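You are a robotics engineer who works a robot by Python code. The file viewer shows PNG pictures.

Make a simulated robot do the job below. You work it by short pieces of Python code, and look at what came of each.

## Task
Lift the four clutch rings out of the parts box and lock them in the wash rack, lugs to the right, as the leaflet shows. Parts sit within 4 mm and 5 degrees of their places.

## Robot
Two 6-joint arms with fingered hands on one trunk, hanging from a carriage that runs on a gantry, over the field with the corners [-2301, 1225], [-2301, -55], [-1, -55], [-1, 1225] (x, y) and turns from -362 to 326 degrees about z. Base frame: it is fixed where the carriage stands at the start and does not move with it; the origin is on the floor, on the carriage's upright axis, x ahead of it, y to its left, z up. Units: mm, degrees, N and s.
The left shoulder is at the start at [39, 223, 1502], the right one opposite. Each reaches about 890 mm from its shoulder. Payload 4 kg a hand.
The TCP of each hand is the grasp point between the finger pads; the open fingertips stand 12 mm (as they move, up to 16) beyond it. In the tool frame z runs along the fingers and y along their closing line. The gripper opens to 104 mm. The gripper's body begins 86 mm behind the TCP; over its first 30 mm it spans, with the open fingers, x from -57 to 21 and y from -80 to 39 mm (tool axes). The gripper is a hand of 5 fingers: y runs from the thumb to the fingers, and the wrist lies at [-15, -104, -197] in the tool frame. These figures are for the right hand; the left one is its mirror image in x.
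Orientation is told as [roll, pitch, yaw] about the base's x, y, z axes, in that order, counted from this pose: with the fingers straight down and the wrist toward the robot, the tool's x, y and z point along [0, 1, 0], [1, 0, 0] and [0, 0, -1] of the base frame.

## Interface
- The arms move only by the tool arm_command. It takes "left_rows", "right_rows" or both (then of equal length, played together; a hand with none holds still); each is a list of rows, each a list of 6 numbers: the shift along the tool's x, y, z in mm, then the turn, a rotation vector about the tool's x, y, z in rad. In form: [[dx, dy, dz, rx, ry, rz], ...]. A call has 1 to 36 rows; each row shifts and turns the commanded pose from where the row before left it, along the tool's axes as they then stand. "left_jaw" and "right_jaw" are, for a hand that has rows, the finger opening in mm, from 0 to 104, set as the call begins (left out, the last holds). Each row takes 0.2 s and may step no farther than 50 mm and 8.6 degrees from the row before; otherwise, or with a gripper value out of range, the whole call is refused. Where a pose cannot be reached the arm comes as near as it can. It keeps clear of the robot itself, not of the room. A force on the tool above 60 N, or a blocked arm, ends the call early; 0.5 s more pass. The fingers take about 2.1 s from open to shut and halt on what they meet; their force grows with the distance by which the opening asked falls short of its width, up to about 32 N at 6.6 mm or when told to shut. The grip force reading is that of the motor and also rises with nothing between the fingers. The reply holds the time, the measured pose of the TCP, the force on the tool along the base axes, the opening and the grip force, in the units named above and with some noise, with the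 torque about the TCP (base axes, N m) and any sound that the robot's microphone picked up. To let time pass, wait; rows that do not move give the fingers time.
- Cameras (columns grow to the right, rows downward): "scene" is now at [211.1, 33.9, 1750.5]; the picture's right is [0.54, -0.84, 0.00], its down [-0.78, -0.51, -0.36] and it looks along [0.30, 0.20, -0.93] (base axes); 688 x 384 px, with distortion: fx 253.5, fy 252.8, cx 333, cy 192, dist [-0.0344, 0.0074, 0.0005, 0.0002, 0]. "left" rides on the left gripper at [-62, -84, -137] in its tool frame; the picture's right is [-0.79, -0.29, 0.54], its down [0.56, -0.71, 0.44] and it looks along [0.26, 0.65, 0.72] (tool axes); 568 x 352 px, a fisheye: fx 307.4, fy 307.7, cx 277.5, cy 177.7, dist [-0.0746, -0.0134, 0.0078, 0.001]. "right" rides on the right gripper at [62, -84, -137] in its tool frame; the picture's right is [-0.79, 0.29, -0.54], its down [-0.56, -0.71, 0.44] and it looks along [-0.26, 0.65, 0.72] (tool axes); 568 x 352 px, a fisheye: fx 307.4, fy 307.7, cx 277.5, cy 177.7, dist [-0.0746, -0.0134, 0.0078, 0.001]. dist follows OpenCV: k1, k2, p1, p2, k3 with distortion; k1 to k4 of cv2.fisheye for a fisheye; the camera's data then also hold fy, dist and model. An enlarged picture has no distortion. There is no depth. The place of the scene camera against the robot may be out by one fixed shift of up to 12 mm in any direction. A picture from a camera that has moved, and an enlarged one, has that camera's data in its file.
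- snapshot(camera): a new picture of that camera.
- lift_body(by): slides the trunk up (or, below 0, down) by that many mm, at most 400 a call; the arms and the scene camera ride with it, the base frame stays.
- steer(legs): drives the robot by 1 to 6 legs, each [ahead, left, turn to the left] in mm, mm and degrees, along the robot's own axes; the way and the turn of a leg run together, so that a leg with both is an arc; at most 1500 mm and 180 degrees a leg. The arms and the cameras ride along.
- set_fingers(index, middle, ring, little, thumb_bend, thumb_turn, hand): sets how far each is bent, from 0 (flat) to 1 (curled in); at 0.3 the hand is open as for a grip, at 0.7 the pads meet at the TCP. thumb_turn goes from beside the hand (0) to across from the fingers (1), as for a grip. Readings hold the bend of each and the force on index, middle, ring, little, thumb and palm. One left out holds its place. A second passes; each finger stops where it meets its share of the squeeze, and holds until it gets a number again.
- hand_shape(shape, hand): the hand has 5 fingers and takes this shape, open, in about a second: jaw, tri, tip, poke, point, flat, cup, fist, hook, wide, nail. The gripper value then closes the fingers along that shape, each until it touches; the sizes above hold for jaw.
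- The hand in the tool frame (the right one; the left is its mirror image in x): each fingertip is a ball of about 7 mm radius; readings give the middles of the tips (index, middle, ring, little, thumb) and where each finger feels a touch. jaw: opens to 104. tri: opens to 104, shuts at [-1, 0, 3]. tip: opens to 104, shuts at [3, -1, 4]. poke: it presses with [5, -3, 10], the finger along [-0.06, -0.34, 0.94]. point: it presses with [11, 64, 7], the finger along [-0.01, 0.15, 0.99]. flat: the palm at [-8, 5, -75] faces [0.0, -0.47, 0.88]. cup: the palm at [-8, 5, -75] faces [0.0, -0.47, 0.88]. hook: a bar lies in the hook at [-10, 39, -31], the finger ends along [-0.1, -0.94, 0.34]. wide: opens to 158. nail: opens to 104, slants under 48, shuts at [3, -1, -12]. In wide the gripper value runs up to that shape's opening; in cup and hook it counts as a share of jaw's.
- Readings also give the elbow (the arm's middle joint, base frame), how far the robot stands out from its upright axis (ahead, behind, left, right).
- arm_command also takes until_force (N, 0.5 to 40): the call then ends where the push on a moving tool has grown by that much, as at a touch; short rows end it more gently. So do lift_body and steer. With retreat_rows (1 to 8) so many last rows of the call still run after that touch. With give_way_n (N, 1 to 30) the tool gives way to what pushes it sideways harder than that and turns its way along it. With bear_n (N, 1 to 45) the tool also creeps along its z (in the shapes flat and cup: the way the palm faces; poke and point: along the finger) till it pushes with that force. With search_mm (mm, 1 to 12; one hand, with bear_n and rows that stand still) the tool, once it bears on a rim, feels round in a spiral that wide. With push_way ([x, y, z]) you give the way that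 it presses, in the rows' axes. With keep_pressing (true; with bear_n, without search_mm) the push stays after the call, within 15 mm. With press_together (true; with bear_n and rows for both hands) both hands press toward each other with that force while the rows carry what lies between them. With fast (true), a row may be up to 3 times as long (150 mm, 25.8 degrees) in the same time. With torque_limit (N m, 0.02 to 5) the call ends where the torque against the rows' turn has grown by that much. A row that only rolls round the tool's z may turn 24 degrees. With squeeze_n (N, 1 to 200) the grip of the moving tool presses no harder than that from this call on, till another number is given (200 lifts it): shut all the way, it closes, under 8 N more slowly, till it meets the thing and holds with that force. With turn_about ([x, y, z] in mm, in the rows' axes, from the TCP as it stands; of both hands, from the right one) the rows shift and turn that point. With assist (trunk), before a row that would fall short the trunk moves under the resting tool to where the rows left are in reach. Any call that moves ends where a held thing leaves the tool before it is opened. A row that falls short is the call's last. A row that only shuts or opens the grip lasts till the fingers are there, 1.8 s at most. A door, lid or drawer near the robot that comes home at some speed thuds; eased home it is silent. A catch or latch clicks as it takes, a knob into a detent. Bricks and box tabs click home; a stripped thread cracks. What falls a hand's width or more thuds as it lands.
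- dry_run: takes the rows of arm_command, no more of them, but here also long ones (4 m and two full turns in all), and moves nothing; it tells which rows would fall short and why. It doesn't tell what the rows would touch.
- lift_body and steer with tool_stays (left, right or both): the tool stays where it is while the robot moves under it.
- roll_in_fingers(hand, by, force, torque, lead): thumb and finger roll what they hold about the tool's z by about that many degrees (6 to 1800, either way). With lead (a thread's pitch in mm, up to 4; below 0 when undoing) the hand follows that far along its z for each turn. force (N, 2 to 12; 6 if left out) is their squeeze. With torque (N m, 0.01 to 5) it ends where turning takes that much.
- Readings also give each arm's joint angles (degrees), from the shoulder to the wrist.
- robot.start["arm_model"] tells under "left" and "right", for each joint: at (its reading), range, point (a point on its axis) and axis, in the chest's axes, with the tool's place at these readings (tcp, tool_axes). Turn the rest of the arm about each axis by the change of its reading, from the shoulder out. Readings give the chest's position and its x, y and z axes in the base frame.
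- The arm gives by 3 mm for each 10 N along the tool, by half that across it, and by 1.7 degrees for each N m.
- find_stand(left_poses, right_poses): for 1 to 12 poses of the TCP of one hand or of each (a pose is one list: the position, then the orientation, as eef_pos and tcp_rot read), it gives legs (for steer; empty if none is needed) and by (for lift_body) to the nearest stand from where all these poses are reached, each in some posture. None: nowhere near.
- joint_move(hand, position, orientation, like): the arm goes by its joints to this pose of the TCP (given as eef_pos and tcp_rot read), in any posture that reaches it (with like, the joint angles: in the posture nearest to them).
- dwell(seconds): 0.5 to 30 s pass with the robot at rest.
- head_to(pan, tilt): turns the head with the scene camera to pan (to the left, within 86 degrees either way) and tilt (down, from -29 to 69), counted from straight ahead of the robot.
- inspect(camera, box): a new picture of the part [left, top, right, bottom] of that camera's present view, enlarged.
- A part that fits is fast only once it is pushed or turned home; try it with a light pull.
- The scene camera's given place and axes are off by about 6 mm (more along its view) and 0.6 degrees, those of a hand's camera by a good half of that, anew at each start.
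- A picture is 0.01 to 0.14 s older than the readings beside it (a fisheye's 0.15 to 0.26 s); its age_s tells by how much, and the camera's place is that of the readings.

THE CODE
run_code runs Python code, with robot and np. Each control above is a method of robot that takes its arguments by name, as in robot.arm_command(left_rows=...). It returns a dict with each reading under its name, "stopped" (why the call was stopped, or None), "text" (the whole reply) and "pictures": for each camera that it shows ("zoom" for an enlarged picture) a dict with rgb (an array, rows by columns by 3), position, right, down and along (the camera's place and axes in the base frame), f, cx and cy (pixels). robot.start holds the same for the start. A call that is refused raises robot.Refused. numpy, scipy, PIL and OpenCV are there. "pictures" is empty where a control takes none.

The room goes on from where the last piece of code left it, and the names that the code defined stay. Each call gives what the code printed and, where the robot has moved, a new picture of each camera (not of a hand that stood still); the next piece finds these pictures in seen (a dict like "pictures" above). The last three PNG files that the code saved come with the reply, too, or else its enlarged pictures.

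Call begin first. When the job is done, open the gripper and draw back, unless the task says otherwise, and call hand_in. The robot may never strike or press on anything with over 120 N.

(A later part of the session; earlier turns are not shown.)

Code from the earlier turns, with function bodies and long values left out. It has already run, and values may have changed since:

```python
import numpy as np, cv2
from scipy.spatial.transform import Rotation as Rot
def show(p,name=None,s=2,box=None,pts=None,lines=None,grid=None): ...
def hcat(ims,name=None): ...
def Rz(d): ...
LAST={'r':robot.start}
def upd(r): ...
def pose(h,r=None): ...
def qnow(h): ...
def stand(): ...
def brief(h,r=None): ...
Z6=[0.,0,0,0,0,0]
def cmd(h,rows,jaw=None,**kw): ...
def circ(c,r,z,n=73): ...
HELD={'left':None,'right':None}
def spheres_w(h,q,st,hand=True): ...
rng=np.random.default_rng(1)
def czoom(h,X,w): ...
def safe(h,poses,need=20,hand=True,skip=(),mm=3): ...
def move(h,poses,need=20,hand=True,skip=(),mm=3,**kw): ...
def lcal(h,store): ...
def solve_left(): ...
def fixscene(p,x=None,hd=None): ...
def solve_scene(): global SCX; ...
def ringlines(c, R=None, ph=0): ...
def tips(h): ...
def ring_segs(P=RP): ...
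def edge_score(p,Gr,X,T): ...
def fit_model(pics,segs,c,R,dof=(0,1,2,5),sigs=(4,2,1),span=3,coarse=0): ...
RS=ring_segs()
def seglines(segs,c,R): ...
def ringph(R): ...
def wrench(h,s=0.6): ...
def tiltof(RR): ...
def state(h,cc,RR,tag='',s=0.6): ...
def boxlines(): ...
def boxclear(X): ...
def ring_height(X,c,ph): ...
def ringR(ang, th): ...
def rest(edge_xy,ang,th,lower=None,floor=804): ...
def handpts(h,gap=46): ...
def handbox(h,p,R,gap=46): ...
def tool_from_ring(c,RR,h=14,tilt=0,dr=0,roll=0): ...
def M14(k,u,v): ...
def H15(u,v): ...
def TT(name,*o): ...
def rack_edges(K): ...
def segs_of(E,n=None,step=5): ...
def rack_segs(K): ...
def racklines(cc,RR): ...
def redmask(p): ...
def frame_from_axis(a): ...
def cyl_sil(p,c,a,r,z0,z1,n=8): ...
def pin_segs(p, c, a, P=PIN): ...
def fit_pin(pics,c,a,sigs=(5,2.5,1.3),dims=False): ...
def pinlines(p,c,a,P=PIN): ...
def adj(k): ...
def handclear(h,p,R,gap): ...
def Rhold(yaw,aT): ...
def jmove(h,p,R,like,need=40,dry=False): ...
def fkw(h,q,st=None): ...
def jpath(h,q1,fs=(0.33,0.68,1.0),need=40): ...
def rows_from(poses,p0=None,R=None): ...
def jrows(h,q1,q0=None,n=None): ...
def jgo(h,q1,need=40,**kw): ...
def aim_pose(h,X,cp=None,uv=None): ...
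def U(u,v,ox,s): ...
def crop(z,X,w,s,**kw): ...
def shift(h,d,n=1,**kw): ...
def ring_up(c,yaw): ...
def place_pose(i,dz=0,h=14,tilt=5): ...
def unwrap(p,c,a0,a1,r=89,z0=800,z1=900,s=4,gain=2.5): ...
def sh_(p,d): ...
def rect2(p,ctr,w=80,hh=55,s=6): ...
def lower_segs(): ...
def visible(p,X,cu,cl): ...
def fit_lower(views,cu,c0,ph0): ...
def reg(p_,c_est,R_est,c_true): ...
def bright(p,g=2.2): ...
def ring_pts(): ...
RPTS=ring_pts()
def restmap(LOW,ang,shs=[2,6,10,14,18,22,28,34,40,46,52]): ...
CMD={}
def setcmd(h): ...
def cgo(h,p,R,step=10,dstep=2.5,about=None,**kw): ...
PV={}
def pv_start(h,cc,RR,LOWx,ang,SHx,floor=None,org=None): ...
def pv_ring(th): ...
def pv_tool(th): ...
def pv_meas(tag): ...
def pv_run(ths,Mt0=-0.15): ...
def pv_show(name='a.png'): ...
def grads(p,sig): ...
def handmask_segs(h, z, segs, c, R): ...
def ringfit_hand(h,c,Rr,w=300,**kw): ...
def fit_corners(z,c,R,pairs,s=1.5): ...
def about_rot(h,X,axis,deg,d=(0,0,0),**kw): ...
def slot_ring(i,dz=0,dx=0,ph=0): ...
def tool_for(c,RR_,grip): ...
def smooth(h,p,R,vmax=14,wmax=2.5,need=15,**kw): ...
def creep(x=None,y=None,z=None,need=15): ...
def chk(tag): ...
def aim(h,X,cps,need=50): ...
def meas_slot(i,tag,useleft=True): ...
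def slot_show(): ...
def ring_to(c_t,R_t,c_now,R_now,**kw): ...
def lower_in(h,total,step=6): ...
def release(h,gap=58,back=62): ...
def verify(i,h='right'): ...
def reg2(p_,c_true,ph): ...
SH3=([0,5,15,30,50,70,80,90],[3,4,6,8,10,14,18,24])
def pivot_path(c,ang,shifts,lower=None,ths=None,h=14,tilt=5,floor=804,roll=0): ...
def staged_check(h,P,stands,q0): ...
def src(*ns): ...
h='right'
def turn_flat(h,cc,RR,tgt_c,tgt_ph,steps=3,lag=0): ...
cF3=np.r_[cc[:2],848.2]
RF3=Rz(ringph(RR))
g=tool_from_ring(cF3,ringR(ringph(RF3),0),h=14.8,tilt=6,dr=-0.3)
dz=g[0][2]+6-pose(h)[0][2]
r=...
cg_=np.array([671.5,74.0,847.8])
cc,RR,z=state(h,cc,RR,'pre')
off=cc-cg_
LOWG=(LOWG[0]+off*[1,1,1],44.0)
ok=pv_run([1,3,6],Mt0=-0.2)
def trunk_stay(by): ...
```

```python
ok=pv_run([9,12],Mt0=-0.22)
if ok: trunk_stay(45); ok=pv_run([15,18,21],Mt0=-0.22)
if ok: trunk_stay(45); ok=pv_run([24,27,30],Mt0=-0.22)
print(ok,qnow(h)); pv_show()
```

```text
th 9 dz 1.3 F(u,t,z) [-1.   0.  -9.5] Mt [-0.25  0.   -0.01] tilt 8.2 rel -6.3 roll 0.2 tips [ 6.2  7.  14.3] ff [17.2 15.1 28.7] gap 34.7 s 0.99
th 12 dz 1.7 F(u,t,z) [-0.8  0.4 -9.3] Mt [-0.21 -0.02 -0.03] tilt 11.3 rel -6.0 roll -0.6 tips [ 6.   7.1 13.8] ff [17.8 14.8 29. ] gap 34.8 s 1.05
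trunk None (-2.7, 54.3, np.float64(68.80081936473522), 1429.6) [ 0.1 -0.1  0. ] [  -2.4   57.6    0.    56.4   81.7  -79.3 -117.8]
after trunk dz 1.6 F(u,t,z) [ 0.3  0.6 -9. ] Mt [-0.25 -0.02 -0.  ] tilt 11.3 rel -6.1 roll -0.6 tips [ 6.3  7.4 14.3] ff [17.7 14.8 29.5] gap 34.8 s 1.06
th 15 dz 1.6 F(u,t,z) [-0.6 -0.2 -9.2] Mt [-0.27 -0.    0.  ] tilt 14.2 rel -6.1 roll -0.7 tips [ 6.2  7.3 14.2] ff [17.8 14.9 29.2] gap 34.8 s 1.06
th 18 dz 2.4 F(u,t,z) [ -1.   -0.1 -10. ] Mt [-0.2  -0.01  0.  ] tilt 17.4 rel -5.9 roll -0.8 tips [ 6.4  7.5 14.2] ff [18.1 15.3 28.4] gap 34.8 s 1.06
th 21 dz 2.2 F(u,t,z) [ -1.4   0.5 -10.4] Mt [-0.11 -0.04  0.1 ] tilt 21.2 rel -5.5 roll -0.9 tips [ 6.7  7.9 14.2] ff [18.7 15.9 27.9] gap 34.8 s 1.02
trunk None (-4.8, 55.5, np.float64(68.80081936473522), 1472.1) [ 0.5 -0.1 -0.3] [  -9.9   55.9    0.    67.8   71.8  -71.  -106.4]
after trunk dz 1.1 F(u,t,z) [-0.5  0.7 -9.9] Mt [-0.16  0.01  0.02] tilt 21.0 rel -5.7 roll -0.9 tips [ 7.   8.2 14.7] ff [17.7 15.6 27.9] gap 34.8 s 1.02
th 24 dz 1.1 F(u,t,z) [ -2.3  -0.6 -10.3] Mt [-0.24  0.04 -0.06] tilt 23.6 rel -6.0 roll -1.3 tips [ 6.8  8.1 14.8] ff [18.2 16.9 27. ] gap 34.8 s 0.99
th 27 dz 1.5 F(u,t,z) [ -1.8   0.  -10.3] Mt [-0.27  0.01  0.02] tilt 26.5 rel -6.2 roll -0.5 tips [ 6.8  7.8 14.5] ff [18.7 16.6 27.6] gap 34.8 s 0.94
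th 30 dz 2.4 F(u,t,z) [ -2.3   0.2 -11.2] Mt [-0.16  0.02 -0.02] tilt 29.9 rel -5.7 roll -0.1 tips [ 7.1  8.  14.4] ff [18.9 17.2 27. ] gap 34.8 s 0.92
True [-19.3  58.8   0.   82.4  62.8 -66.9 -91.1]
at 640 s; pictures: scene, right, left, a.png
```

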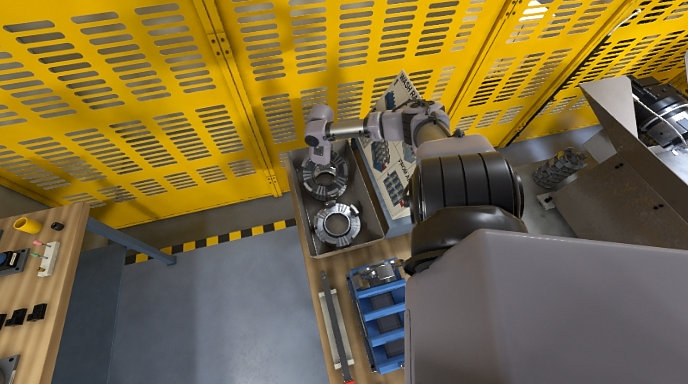

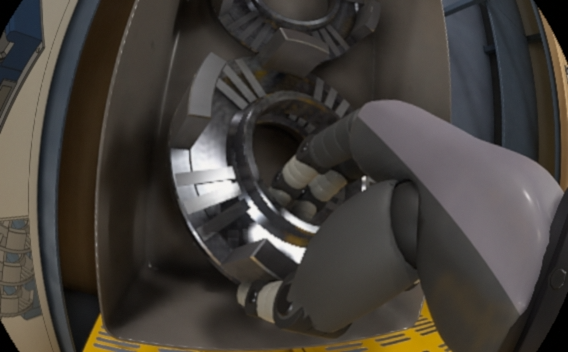

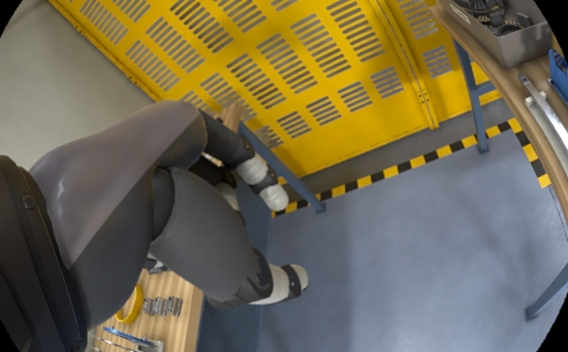

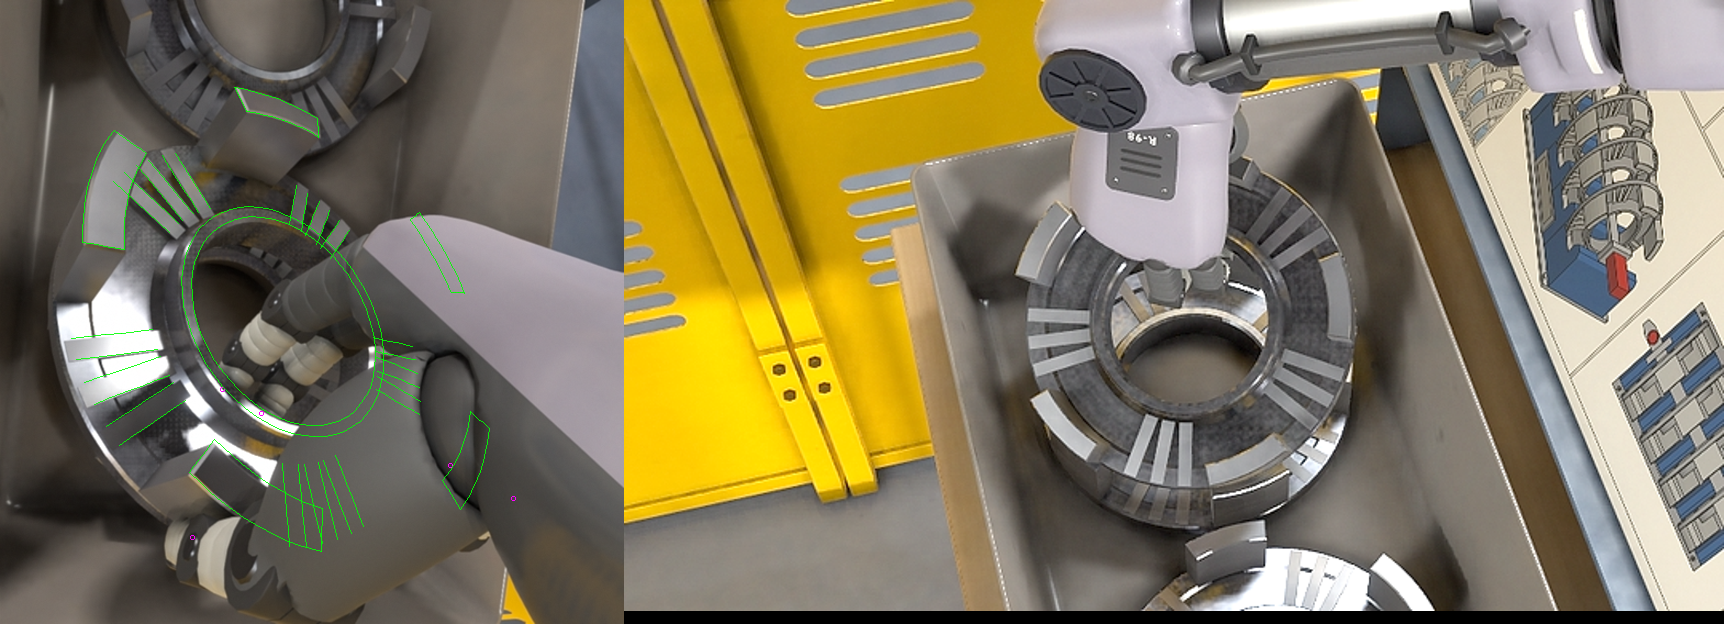

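```python
trunk_stay(28)
ok=pv_run([33,36,39,42,45,48,51,54,57,60],Mt0=-0.28)
print(ok,qnow(h)); pv_show()
```

```text
trunk None (-3.8, 56.1, np.float64(68.80081936473522), 1501.0) [ 0.5 -0.1  0.7] [-13.7  52.4   0.   75.7  57.6 -68.1 -96.2]
after trunk dz 2.0 F(u,t,z) [-1.2 -0.4 -9.4] Mt [-0.17 -0.01 -0.02] tilt 29.9 rel -5.7 roll -0.2 tips [ 8.9  8.2 14.5] ff [18.3 17.1 27.6] gap 34.8 s 0.93
th 33 dz 2.0 F(u,t,z) [-0.9 -0.6 -9.6] Mt [-0.18 -0.04  0.01] tilt 32.9 rel -5.8 roll -0.4 tips [ 7.9  8.3 14.6] ff [18.1 17.  27.6] gap 34.7 s 0.92
th 36 dz 1.4 F(u,t,z) [-1.   0.1 -9.3] Mt [-0.24 -0.01 -0.01] tilt 35.3 rel -6.2 roll -0.7 tips [ 7.9  8.4 15.1] ff [17.7 17.2 27.9] gap 34.4 s 0.94
th 39 dz 1.5 F(u,t,z) [-1.   0.3 -8.8] Mt [-0.25 -0.02 -0.05] tilt 38.4 rel -6.2 roll -0.6 tips [ 8.   8.4 15.1] ff [17.8 17.8 27.5] gap 34.4 s 0.97
th 42 dz 1.8 F(u,t,z) [-0.5  0.1 -9.3] Mt [-0.26  0.   -0.03] tilt 41.4 rel -6.2 roll 0.2 tips [ 6.4  6.9 13.7] ff [18.5 17.3 27.8] gap 34.4 s 0.92
th 45 dz 2.3 F(u,t,z) [ -1.6  -0.7 -10. ] Mt [-0.21 -0.01  0.03] tilt 44.5 rel -6.0 roll -0.5 tips [ 6.7  7.3 13.8] ff [19.4 17.9 27. ] gap 34.4 s 0.92
th 48 dz 2.4 F(u,t,z) [ -1.8  -0.6 -10.4] Mt [-0.23  0.01 -0.01] tilt 47.7 rel -6.1 roll -0.1 tips [ 7.6  8.1 14.7] ff [19.6 18.6 27.1] gap 34.4 s 0.94
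th 51 dz 2.8 F(u,t,z) [ -1.6  -0.3 -10. ] Mt [-0.2   0.01  0.08] tilt 50.8 rel -5.7 roll -0.3 tips [ 7.2  7.7 14. ] ff [19.5 18.3 27.6] gap 34.4 s 0.94
th 54 dz 3.0 F(u,t,z) [ -1.9   0.3 -11.2] Mt [-0.2   0.    0.01] tilt 53.8 rel -5.9 roll -0.3 tips [ 7.   7.6 14. ] ff [20.1 18.7 26.6] gap 34.6 s 0.92
th 57 dz 3.3 F(u,t,z) [ -0.8   1.  -10.7] Mt [-0.11  0.02  0.08] tilt 57.1 rel -5.7 roll -0.4 tips [ 6.9  7.5 13.7] ff [19.9 18.3 27. ] gap 34.6 s 0.92
th 60 dz 3.0 F(u,t,z) [ -1.5  -0.4 -10.2] Mt [-0.17 -0.01  0.02] tilt 60.1 rel -5.7 roll -0.6 tips [ 6.9  7.6 13.8] ff [19.8 18.7 26.9] gap 34.6 s 0.92
True [-17.   35.4   0.   95.8   6.1 -84.  -75.4]
at 655 s; pictures: scene, right, left, a.png
```

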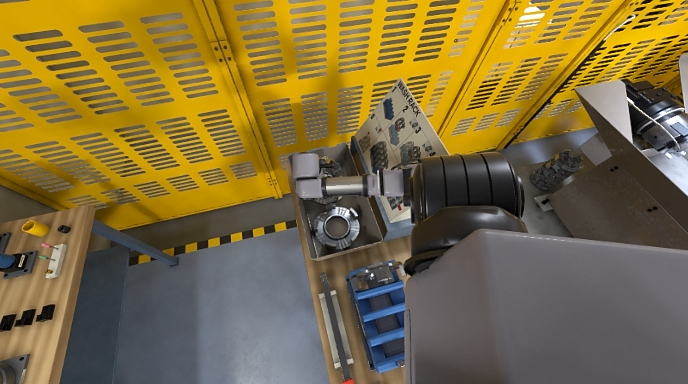

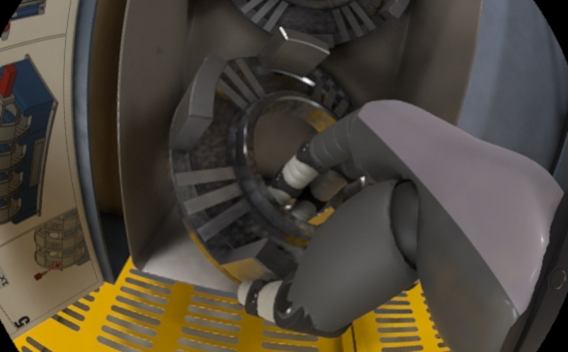

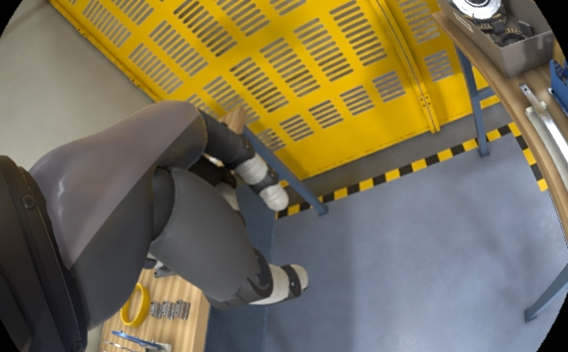

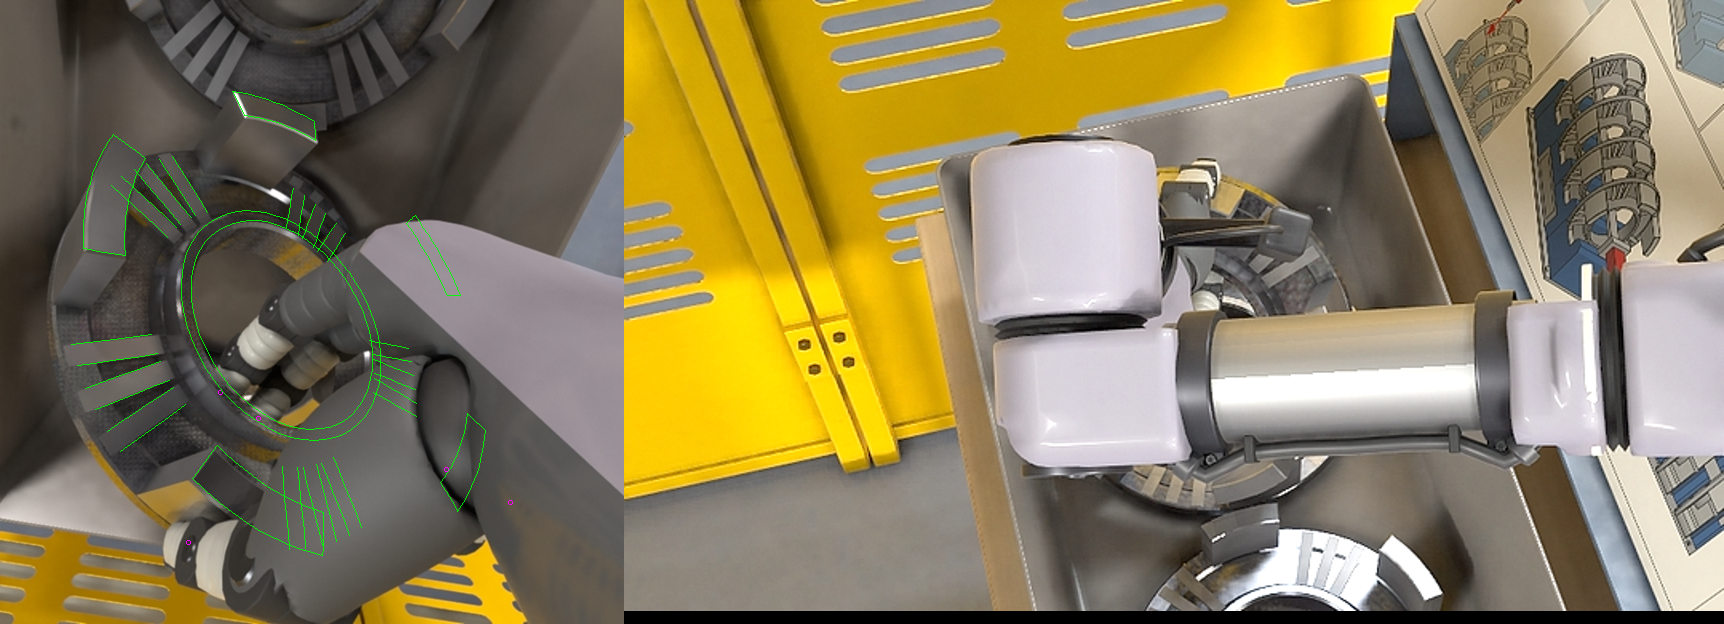

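```python
ok=pv_run([63,66,69,72,75,78,81],Mt0=-0.3)
print(ok,qnow(h)); pv_show()
ce,Re=PV['w']; print(ce,boxclear(RPTS@Re.T+ce).min())
```

```text
th 63 dz 3.2 F(u,t,z) [ -0.8   2.2 -11. ] Mt [-0.14  0.15  0.1 ] tilt 64.9 rel -3.9 roll -1.4 tips [3.3 4.2 8.6] ff [20.8 16.4 25.6] gap 34.8 s 0.64
abort
False [-15.8  32.3   0.   95.1   0.1 -85.5 -75.8]
[637.19  92.78 924.28] 13.185872874628899
at 656 s; pictures: scene, right, a.png
```

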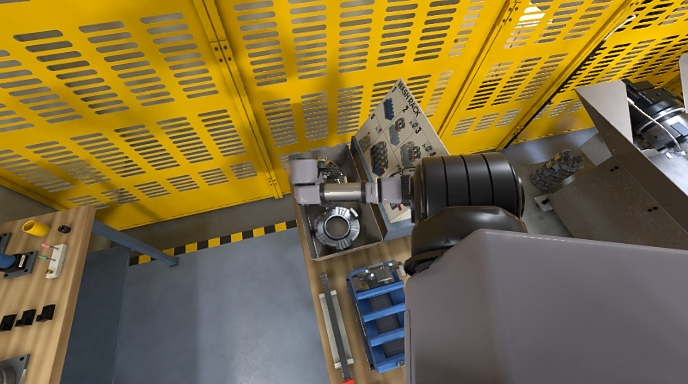

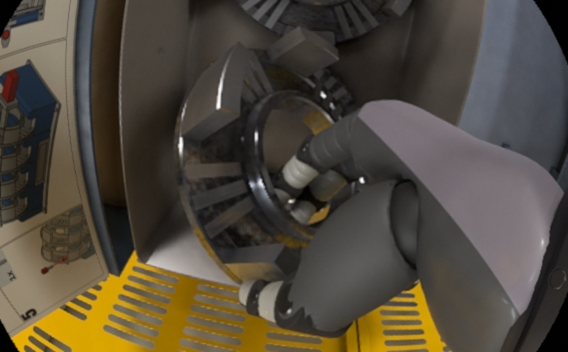

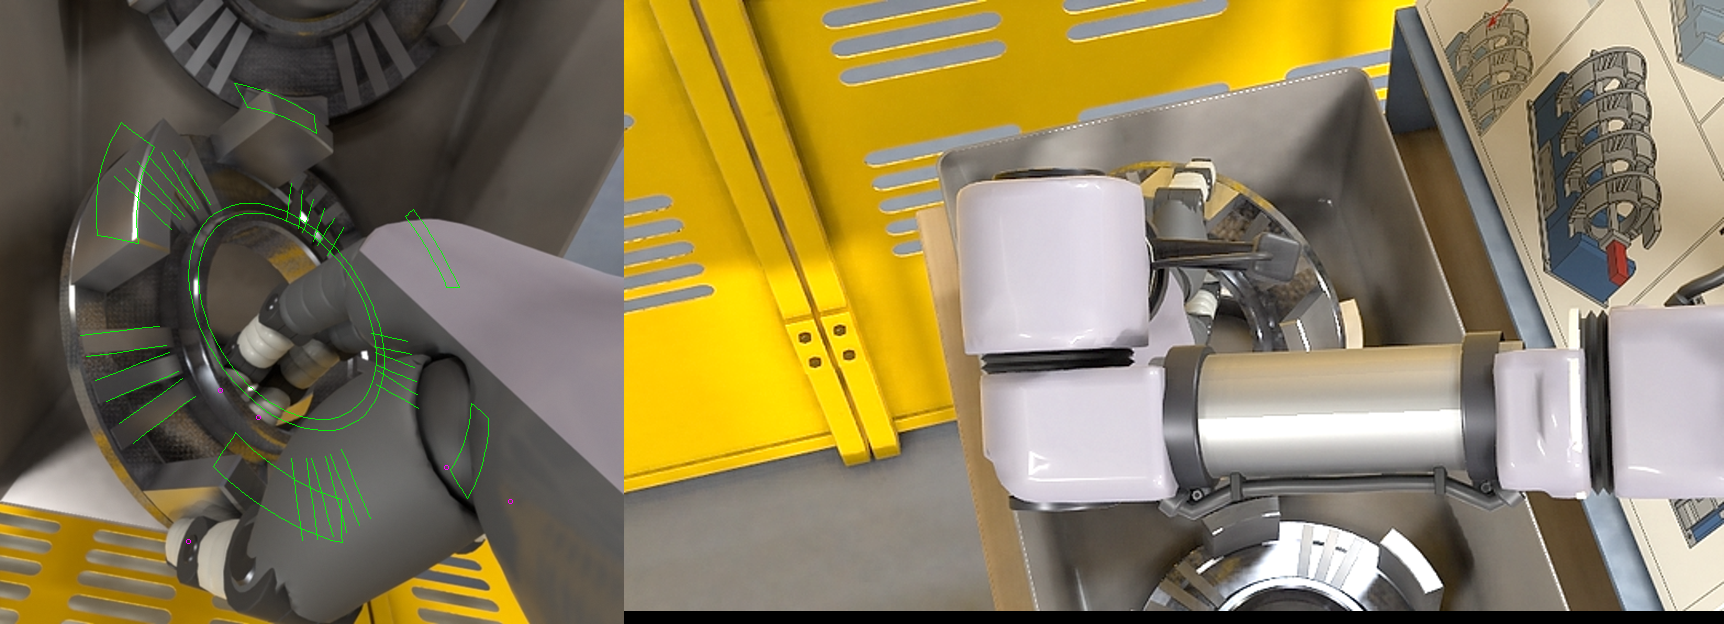

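```python
F,M,R=wrench(h,0.6); t=pose(h)[0]; print(F,R.T@M,LAST['r'][h+'_finger forces'])
c0_,R0_=pv_ring(63); c0_=t+R@PV['cT']; R0_=R@PV['RT']
z=czoom(h,c0_+R0_@[0,0,15],320)
def wide_fit(z,c0_,R0_,h,piv,n=3000,amp=(25,12,12),tr=4):
    S=handmask_segs(h,z,RS,c0_,R0_); G=grads(z,3); cand=[]
    for i in range(n):
        A=Rot.from_rotvec(R0_@np.radians(rng.uniform(-1,1,3)*amp)).as_matrix(); c=piv+A@(c0_-piv)+rng.uniform(-tr,tr,3); RR=A@R0_
        cand.append((edge_score(z,G,S[0]@RR.T+c,S[1]@RR.T),c,RR))
    cand.sort(key=lambda a:-a[0]); res=[fit_model([z],handmask_segs(h,z,RS,c,RR),c,RR,dof=range(6),sigs=(4,2.5,1.5)) for _,c,RR in cand[:6]]
    res.sort(key=lambda a:-a[2]); print([round(a[2],2) for a in res]); return res[0]
ce,Re,sc=wide_fit(z,c0_,R0_,h,t)
print(ce,tiltof(Re),'rel rot in ring frame',np.degrees(Rot.from_matrix(R0_.T@Re).as_rotvec()).round(1),'tips',[(Re.T@(x-ce)).round(1) for x in np.array(tips(h))[[0,1,4]]])
hcat([show(bright(z,1.8),s=1.5,lines=seglines(RS,ce,Re),pts=tips(h)),show(bright(z,1.8),s=1.5)],'a.png')
```

```text
[  0.36   2.49 -10.29] [-0.17  0.16  0.1 ] [20.9, 16.3, 0.0, 0.0, 25.8, 0.0]
[np.float64(0.87), np.float64(0.86), np.float64(0.69), np.float64(0.64), np.float64(0.61), np.float64(0.6)]
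[641.69  87.81 924.77] 65.33920328980307 rel rot in ring frame [-13.5  -1.7  -0.1] tips [array([36.8, -8.8,  7.3]), array([37.4,  8.9, 12.1]), array([91.4, -2.5, 14.4])]
at 657 s; pictures: scene, a.png
```

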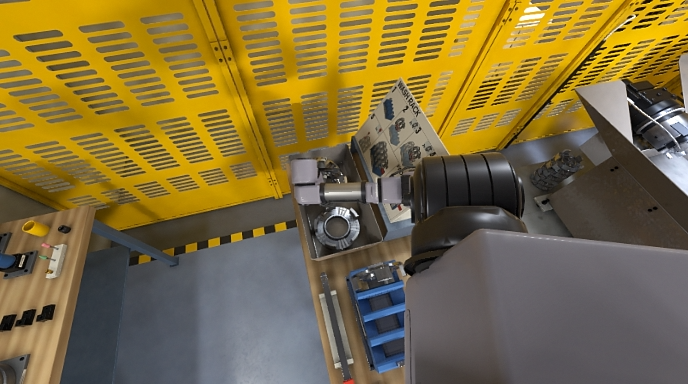

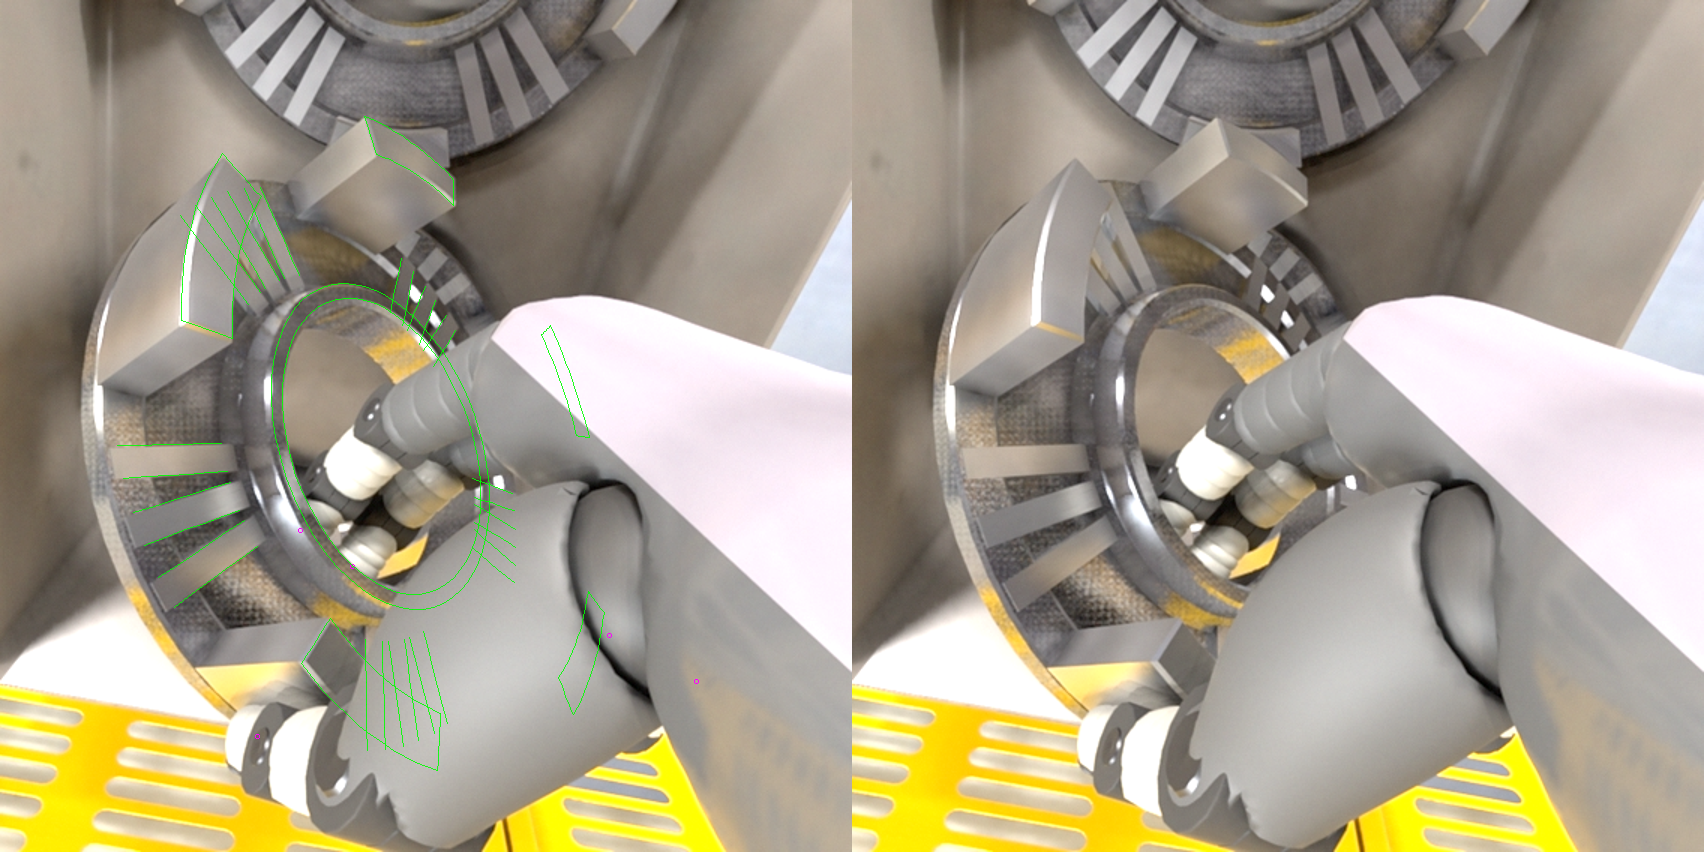

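```python
PV['ce']=(R.T@(ce-t),R.T@Re); PV['w']=(ce,Re)
def contacts(ce,Re,LOWx,ang,floor=806,k=6):
    X=RPTS@Re.T+ce; hg=ring_height(X,*LOWx) if LOWx else np.full(len(X),floor); d=X[:,2]-hg
    org=LOWx[0] if LOWx else ce
    L_=(X-org)@Rz(ang)
    for sd in [1,-1]:
        m=np.where(L_[:,1]*sd>0)[0]; j=m[np.argmin(d[m])]; print('side',sd,'gap %.1f'%d[j],'at (u,t,z)',L_[j].round(1),'r %.1f'%np.hypot(*L_[j,:2]),'ring pt',RPTS[j].round(0))
    j=np.argmin(X[:,2]); print('lowest',L_[j].round(1),'box',boxclear(X).min().round(1))
    return X,d
X,d=contacts(ce,Re,LOWG,-27.8)
contacts(*pv_ring(60),LOWG,-27.8);
print('axis dir',np.degrees(np.arctan2(-Re[1,2],-Re[0,2])))
import PIL.Image, PIL.ImageDraw
def topview(ce,Re,LOWx,name='a.png',s=4):
    im=PIL.Image.new('RGB',(900,900),'white'); dr=PIL.ImageDraw.Draw(im); o=LOWx[0]
    f=lambda P:[(450+(p[0]-o[0])*s,450-(p[1]-o[1])*s) for p in P]
    for k in range(5):
        a=np.radians(LOWx[1]+72*k+np.linspace(-14.3,14.3,9)); P=np.r_[np.c_[89*np.cos(a),89*np.sin(a)],np.c_[77.5*np.cos(a[::-1]),77.5*np.sin(a[::-1])]]+o[:2]; dr.polygon(f(P),outline='blue')
    for r_ in [89,49,44]: dr.line(f(circ(o[:2],r_,0)),fill='gray')
    X=RPTS@Re.T+ce; top=o[2]+44.5
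    for p in X[X[:,2]<top+6]:
        (u,v),=f([p]); dr.ellipse([u-1,v-1,u+1,v+1],fill='red' if p[2]<top else 'orange')
    im.save(name)
topview(ce,Re,LOWG)
```

```text
side 1 gap 1.3 at (u,t,z) [-72.1  29.2  45.8] r 77.8 ring pt [-84.  30.  11.]
side -1 gap 3.9 at (u,t,z) [-77.  -30.6  48.4] r 82.8 ring pt [-84. -30.   2.]
lowest [-70.4   8.   40. ] box 16.3
side 1 gap 0.2 at (u,t,z) [-75.9  31.2  44.7] r 82.1 ring pt [-83.  31.   2.]
side -1 gap 0.0 at (u,t,z) [-76.  -30.4  44.5] r 81.9 ring pt [-84. -30.   2.]
lowest [-78.7  -0.   39.9] box 15.2
axis dir -43.06353913957781
at 657 s; pictures: a.png
```

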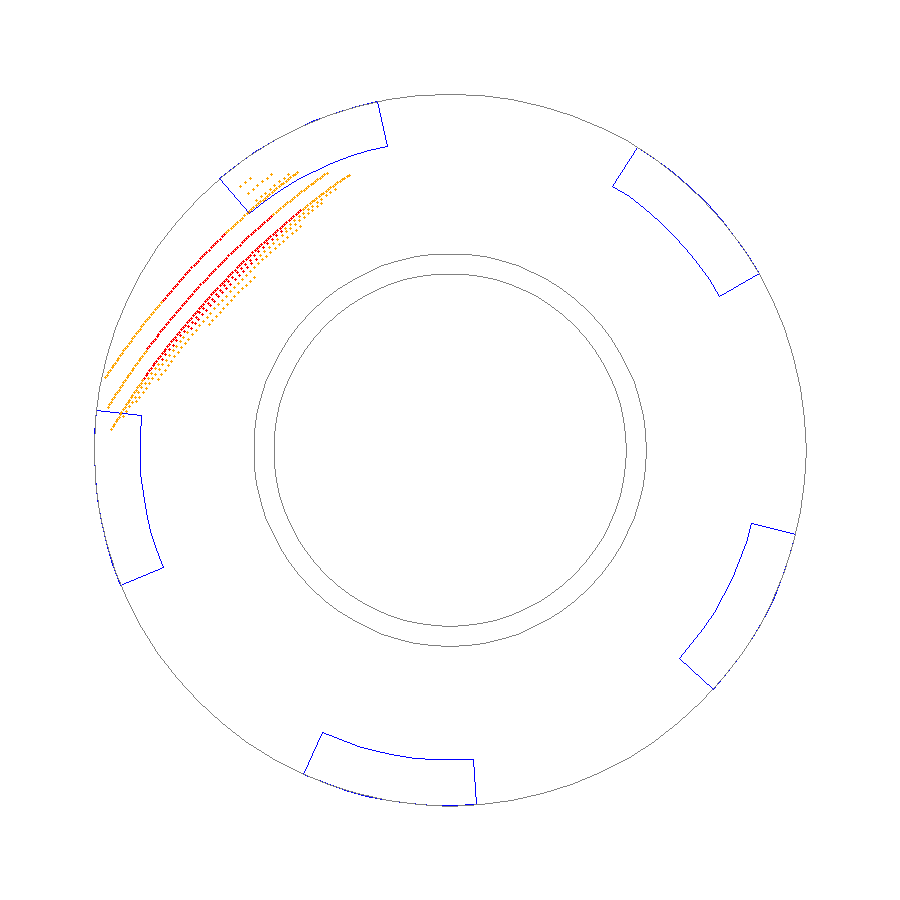

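```python
def meas2(tag):
    old=PV['ce']; F,Mt,hts=pv_meas(tag)
    ce,Re=PV['w']; z=PV['z']; S=handmask_segs(h,z,RS,ce,Re); sc=edge_score(z,grads(z,1.5),S[0]@Re.T+ce,S[1]@Re.T)
    if sc<0.78:
        t,R=pose(h); c2,R2,s2=wide_fit(z,t+R@old[0],R@old[1],h,t,n=2000,amp=(20,14,12))
        if s2>sc+0.03:
            PV['ce']=(R.T@(c2-t),R.T@R2); PV['w']=(c2,R2); T=tips(h); hts=np.array([(R2.T@(x-c2))[2] for x in (T[0],T[1],T[4])])
            print('   refit: tilt %.1f rel %.1f roll %.1f'%(tiltof(R2),np.degrees(np.arcsin((R2.T@R)[2,1])),np.degrees(np.arcsin((R2.T@R)[2,0]))),hts.round(1),round(s2,2)); PV['moved']=True
    return F,Mt,hts
PV['moved']=False
Xp=LOWG[0]+Rz(-27.8)@[-74.5,0,45]; axp=-(Rz(-31)@[0,1,0]); dzc=0
for k in range(7):
    r=about_rot(h,Xp,axp,2.5,d=(0,0,dzc))
    F,Mt,hts=meas2('step %d'%k)
    th_=tiltof(PV['w'][1])
    if r['stopped'] or PV['moved'] or hts[:2].mean()>15 or hts.min()<2 or np.hypot(*F[:2])>7: print('halt'); break
    dzc=float(np.clip((F[2]+11.5+k*0.5)*0.25,-1,1.2))
    if Mt[0]>0.1: dzc=min(dzc,-0.3)
pv_show()
```

```text
step 0 dz 3.3 F(u,t,z) [ -0.1   0.3 -10.8] Mt [ 0.14 -0.11  0.07] tilt 67.8 rel -4.7 roll -14.9 tips [ 8.8 13.4 15.8] ff [20.1 19.1 25.3] gap 35.2 s 0.83
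step 1 dz 3.3 F(u,t,z) [  1.7  -1.3 -12.8] Mt [0.22 0.02 0.01] tilt 67.8 rel -7.4 roll -17.3 tips [12.9 18.3 22.7] ff [20.  19.4 26.1] gap 35.5 s 0.65
[np.float64(0.87), np.float64(0.86), np.float64(0.86), np.float64(0.73), np.float64(0.65), np.float64(0.64)]
   refit: tilt 72.4 rel -2.2 roll -9.0 [10.6 13.3 14.5] 0.87
halt
at 660 s; pictures: scene, right, a.png
```

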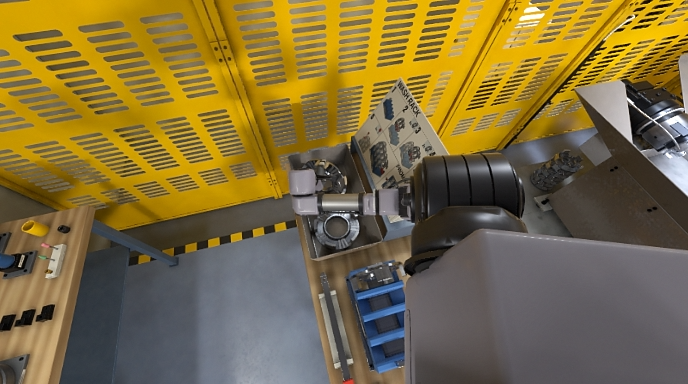

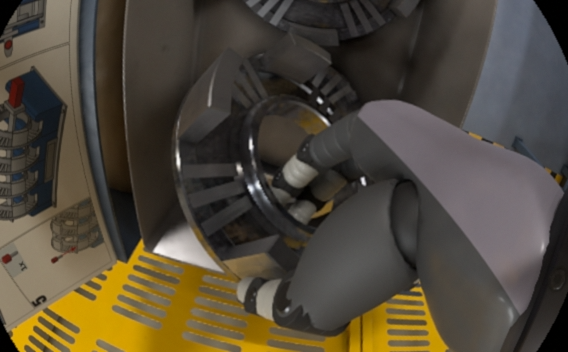

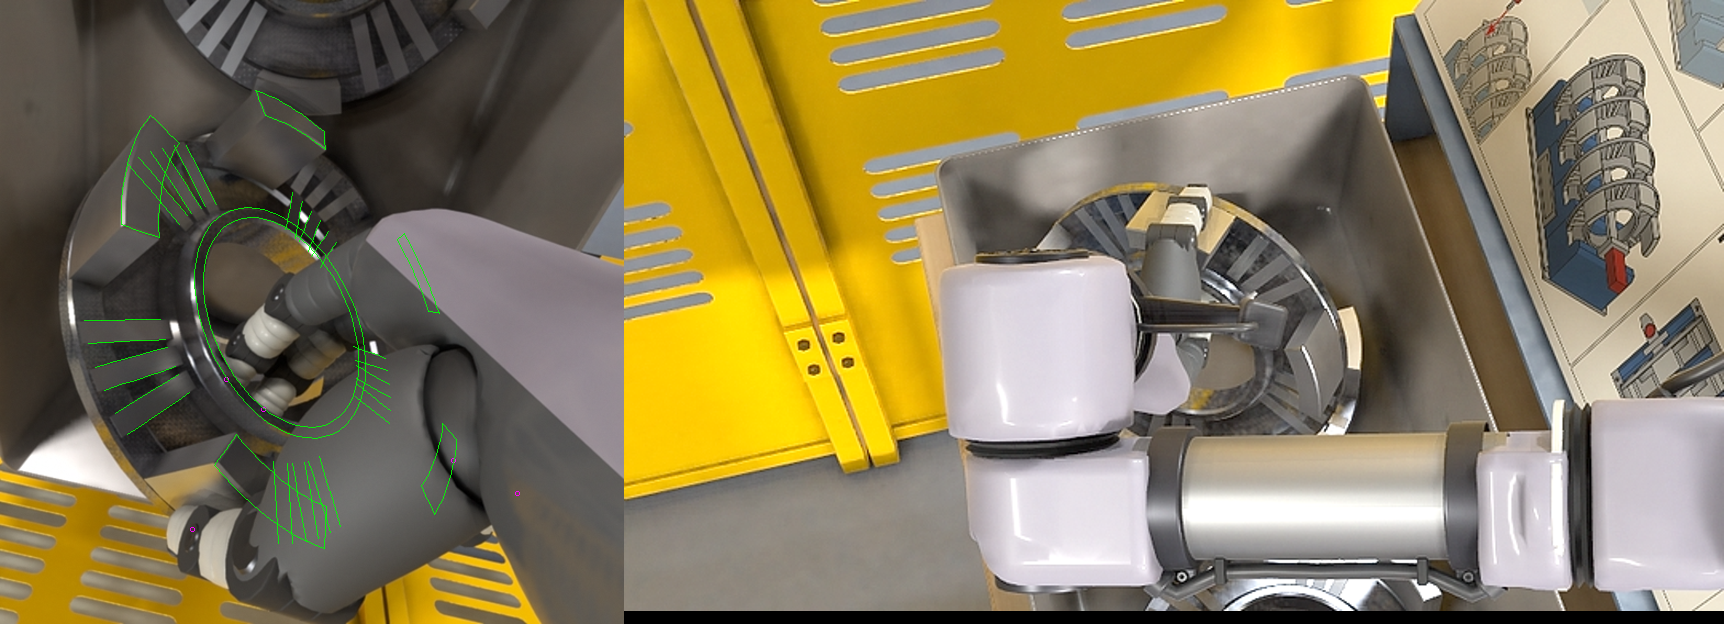

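```python
PV['moved']=False
ce,Re=PV['w']; contacts(ce,Re,LOWG,-27.8)
dzc=0.3
for k in range(8):
    ce,Re=PV['w']
    if tiltof(Re)>85: break
    r=about_rot(h,pose(h)[0],axp,2.0,d=(0,0,dzc))
    F,Mt,hts=meas2('step %d'%k)
    if r['stopped'] or PV['moved'] or hts[:2].mean()>16 or hts.min()<2 or np.hypot(*F[:2])>7: print('halt'); break
    dzc=float(np.clip((F[2]+13+k*0.7)*0.3+0.5,-0.5,2))
    if Mt[0]>0.2: dzc=min(dzc,0.3)
ce,Re=PV['w']; contacts(ce,Re,LOWG,-27.8); pv_show()
```

```text
side 1 gap 1.0 at (u,t,z) [-71.3  35.5  45.5] r 79.7 ring pt [-83.  33.  18.]
side -1 gap 0.7 at (u,t,z) [-70.4 -32.5  45.2] r 77.5 ring pt [-82. -34.   6.]
lowest [-62.8   4.3  36. ] box 15.3
step 0 dz 3.3 F(u,t,z) [  0.7  -1.6 -10.8] Mt [ 0.02 -0.09  0.03] tilt 73.4 rel -2.9 roll -7.1 tips [10.5 12.7 14.9] ff [19.8 19.9 27.5] gap 35.6 s 0.88
step 1 dz 3.3 F(u,t,z) [  1.1  -1.2 -14.5] Mt [ 0.08 -0.03  0.05] tilt 76.5 rel -1.8 roll -7.8 tips [10.1 12.5 14.2] ff [20.6 20.5 25.6] gap 35.9 s 0.84
step 2 dz 3.3 F(u,t,z) [  0.   -0.8 -14.9] Mt [-0.01 -0.04  0.06] tilt 77.7 rel -2.2 roll -7.5 tips [10.2 12.4 14.6] ff [21.2 20.9 25.1] gap 36.4 s 0.83
step 3 dz 3.3 F(u,t,z) [  0.3  -0.7 -14.5] Mt [-0.08 -0.02  0.1 ] tilt 79.7 rel -2.6 roll -6.9 tips [10.1 12.2 14.9] ff [20.9 20.5 25.2] gap 36.4 s 0.85
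step 4 dz 3.3 F(u,t,z) [  0.2  -0.8 -15.1] Mt [-0.12 -0.04  0.05] tilt 81.2 rel -2.8 roll -6.5 tips [10.1 12.  14.9] ff [20.9 20.8 25.3] gap 36.3 s 0.85
step 5 dz 3.3 F(u,t,z) [  0.1  -0.5 -14.5] Mt [-0.16 -0.03  0.04] tilt 83.2 rel -2.8 roll -6.5 tips [ 9.9 11.9 14. ] ff [21.  20.6 25.1] gap 36.3 s 0.84
step 6 dz 3.3 F(u,t,z) [ -0.4   0.7 -15.9] Mt [-0.22  0.03 -0.01] tilt 86.3 rel -1.6 roll -9.6 tips [ 9.5 12.9 14.4] ff [21.5 21.4 24.9] gap 37.5 s 0.82
side 1 gap 3.9 at (u,t,z) [-60.6  49.   48.4] r 77.9 ring pt [-75.  48.  44.]
side -1 gap 1.6 at (u,t,z) [-71.7 -31.4  46.1] r 78.3 ring pt [-83. -33.  42.]
lowest [-26.8  -0.   34.8] box 25.8
at 670 s; pictures: scene, right, a.png
```

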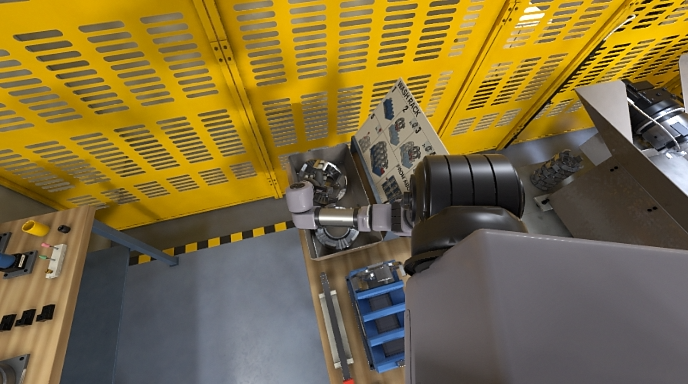

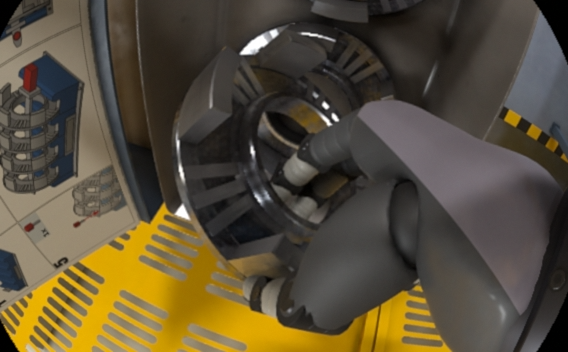

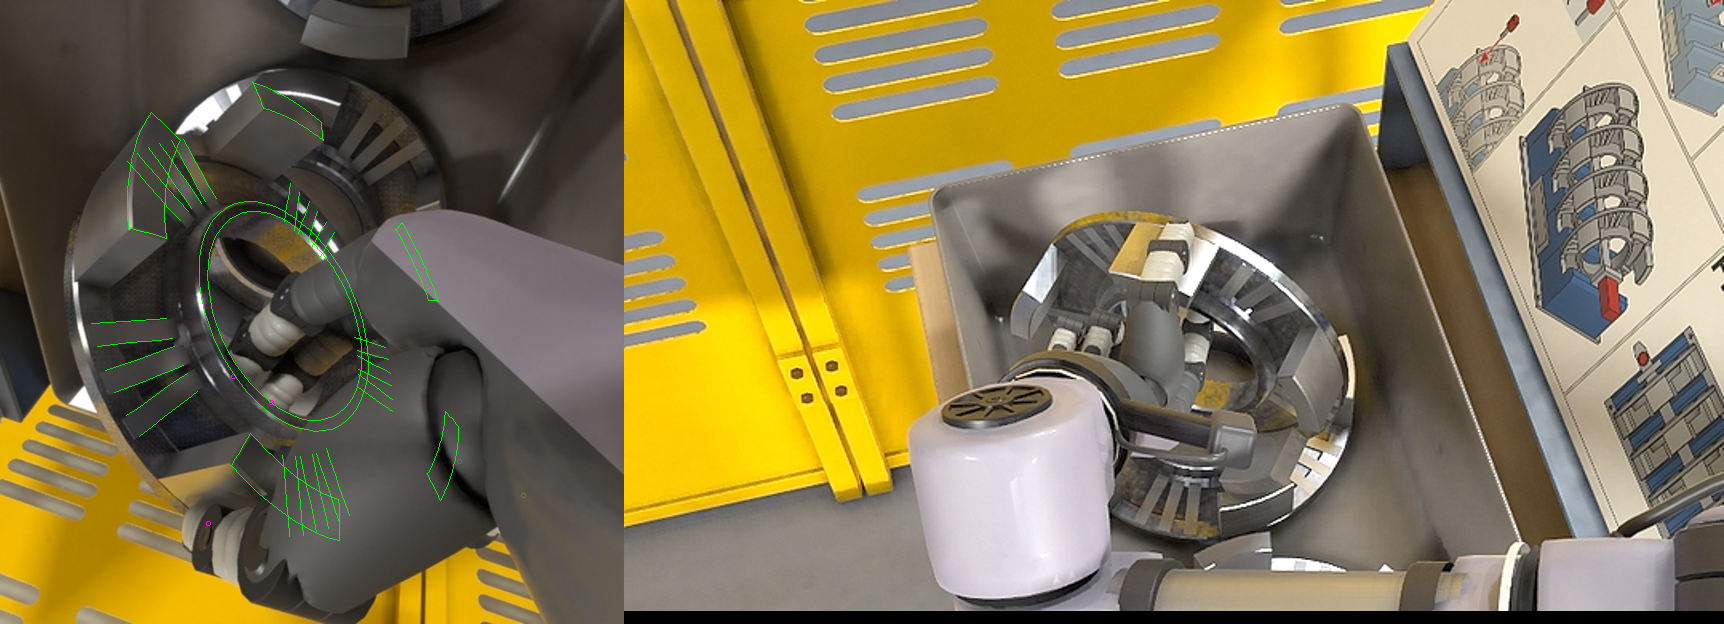

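```python
PV['moved']=False
for k in range(6):
    r=cgo(h,CMD[h][0]+[0,0,2],CMD[h][1],step=1)
    F,Mt,hts=meas2('up %d'%k)
    if r['stopped'] or hts[:2].mean()>17: raise RuntimeError('halt')
    if F[2]<-18.7 and k>=2: break
r=cgo(h,CMD[h][0]+[0,0,15],CMD[h][1],step=2); F,Mt,hts=meas2('up 15')
r=cgo(h,CMD[h][0]+[0,0,30],CMD[h][1],step=4); F,Mt,hts=meas2('up 45')
print(HELD, qnow(h)); pv_show()
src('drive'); 
import dis
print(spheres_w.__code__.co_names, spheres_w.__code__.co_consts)
```

```text
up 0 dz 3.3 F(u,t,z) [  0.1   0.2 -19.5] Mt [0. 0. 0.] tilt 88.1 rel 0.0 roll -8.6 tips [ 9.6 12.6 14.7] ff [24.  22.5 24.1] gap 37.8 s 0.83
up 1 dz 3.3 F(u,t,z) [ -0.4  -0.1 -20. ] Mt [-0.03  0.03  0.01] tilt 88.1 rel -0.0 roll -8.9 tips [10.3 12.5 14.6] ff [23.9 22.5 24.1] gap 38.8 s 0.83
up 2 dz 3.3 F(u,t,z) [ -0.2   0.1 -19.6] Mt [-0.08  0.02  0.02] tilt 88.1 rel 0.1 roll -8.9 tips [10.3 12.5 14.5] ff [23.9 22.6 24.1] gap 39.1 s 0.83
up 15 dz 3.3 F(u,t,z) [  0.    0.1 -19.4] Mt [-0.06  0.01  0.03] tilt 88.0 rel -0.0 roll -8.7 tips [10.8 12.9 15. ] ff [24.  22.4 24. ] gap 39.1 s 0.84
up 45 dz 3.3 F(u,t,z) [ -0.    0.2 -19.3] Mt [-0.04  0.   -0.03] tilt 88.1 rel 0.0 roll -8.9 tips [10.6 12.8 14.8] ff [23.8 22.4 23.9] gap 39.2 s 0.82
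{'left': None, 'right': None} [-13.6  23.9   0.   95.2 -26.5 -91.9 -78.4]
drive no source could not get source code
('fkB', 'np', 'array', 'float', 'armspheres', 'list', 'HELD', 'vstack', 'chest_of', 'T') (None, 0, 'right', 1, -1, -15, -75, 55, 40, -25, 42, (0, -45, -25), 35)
at 679 s; pictures: scene, right, a.png
```

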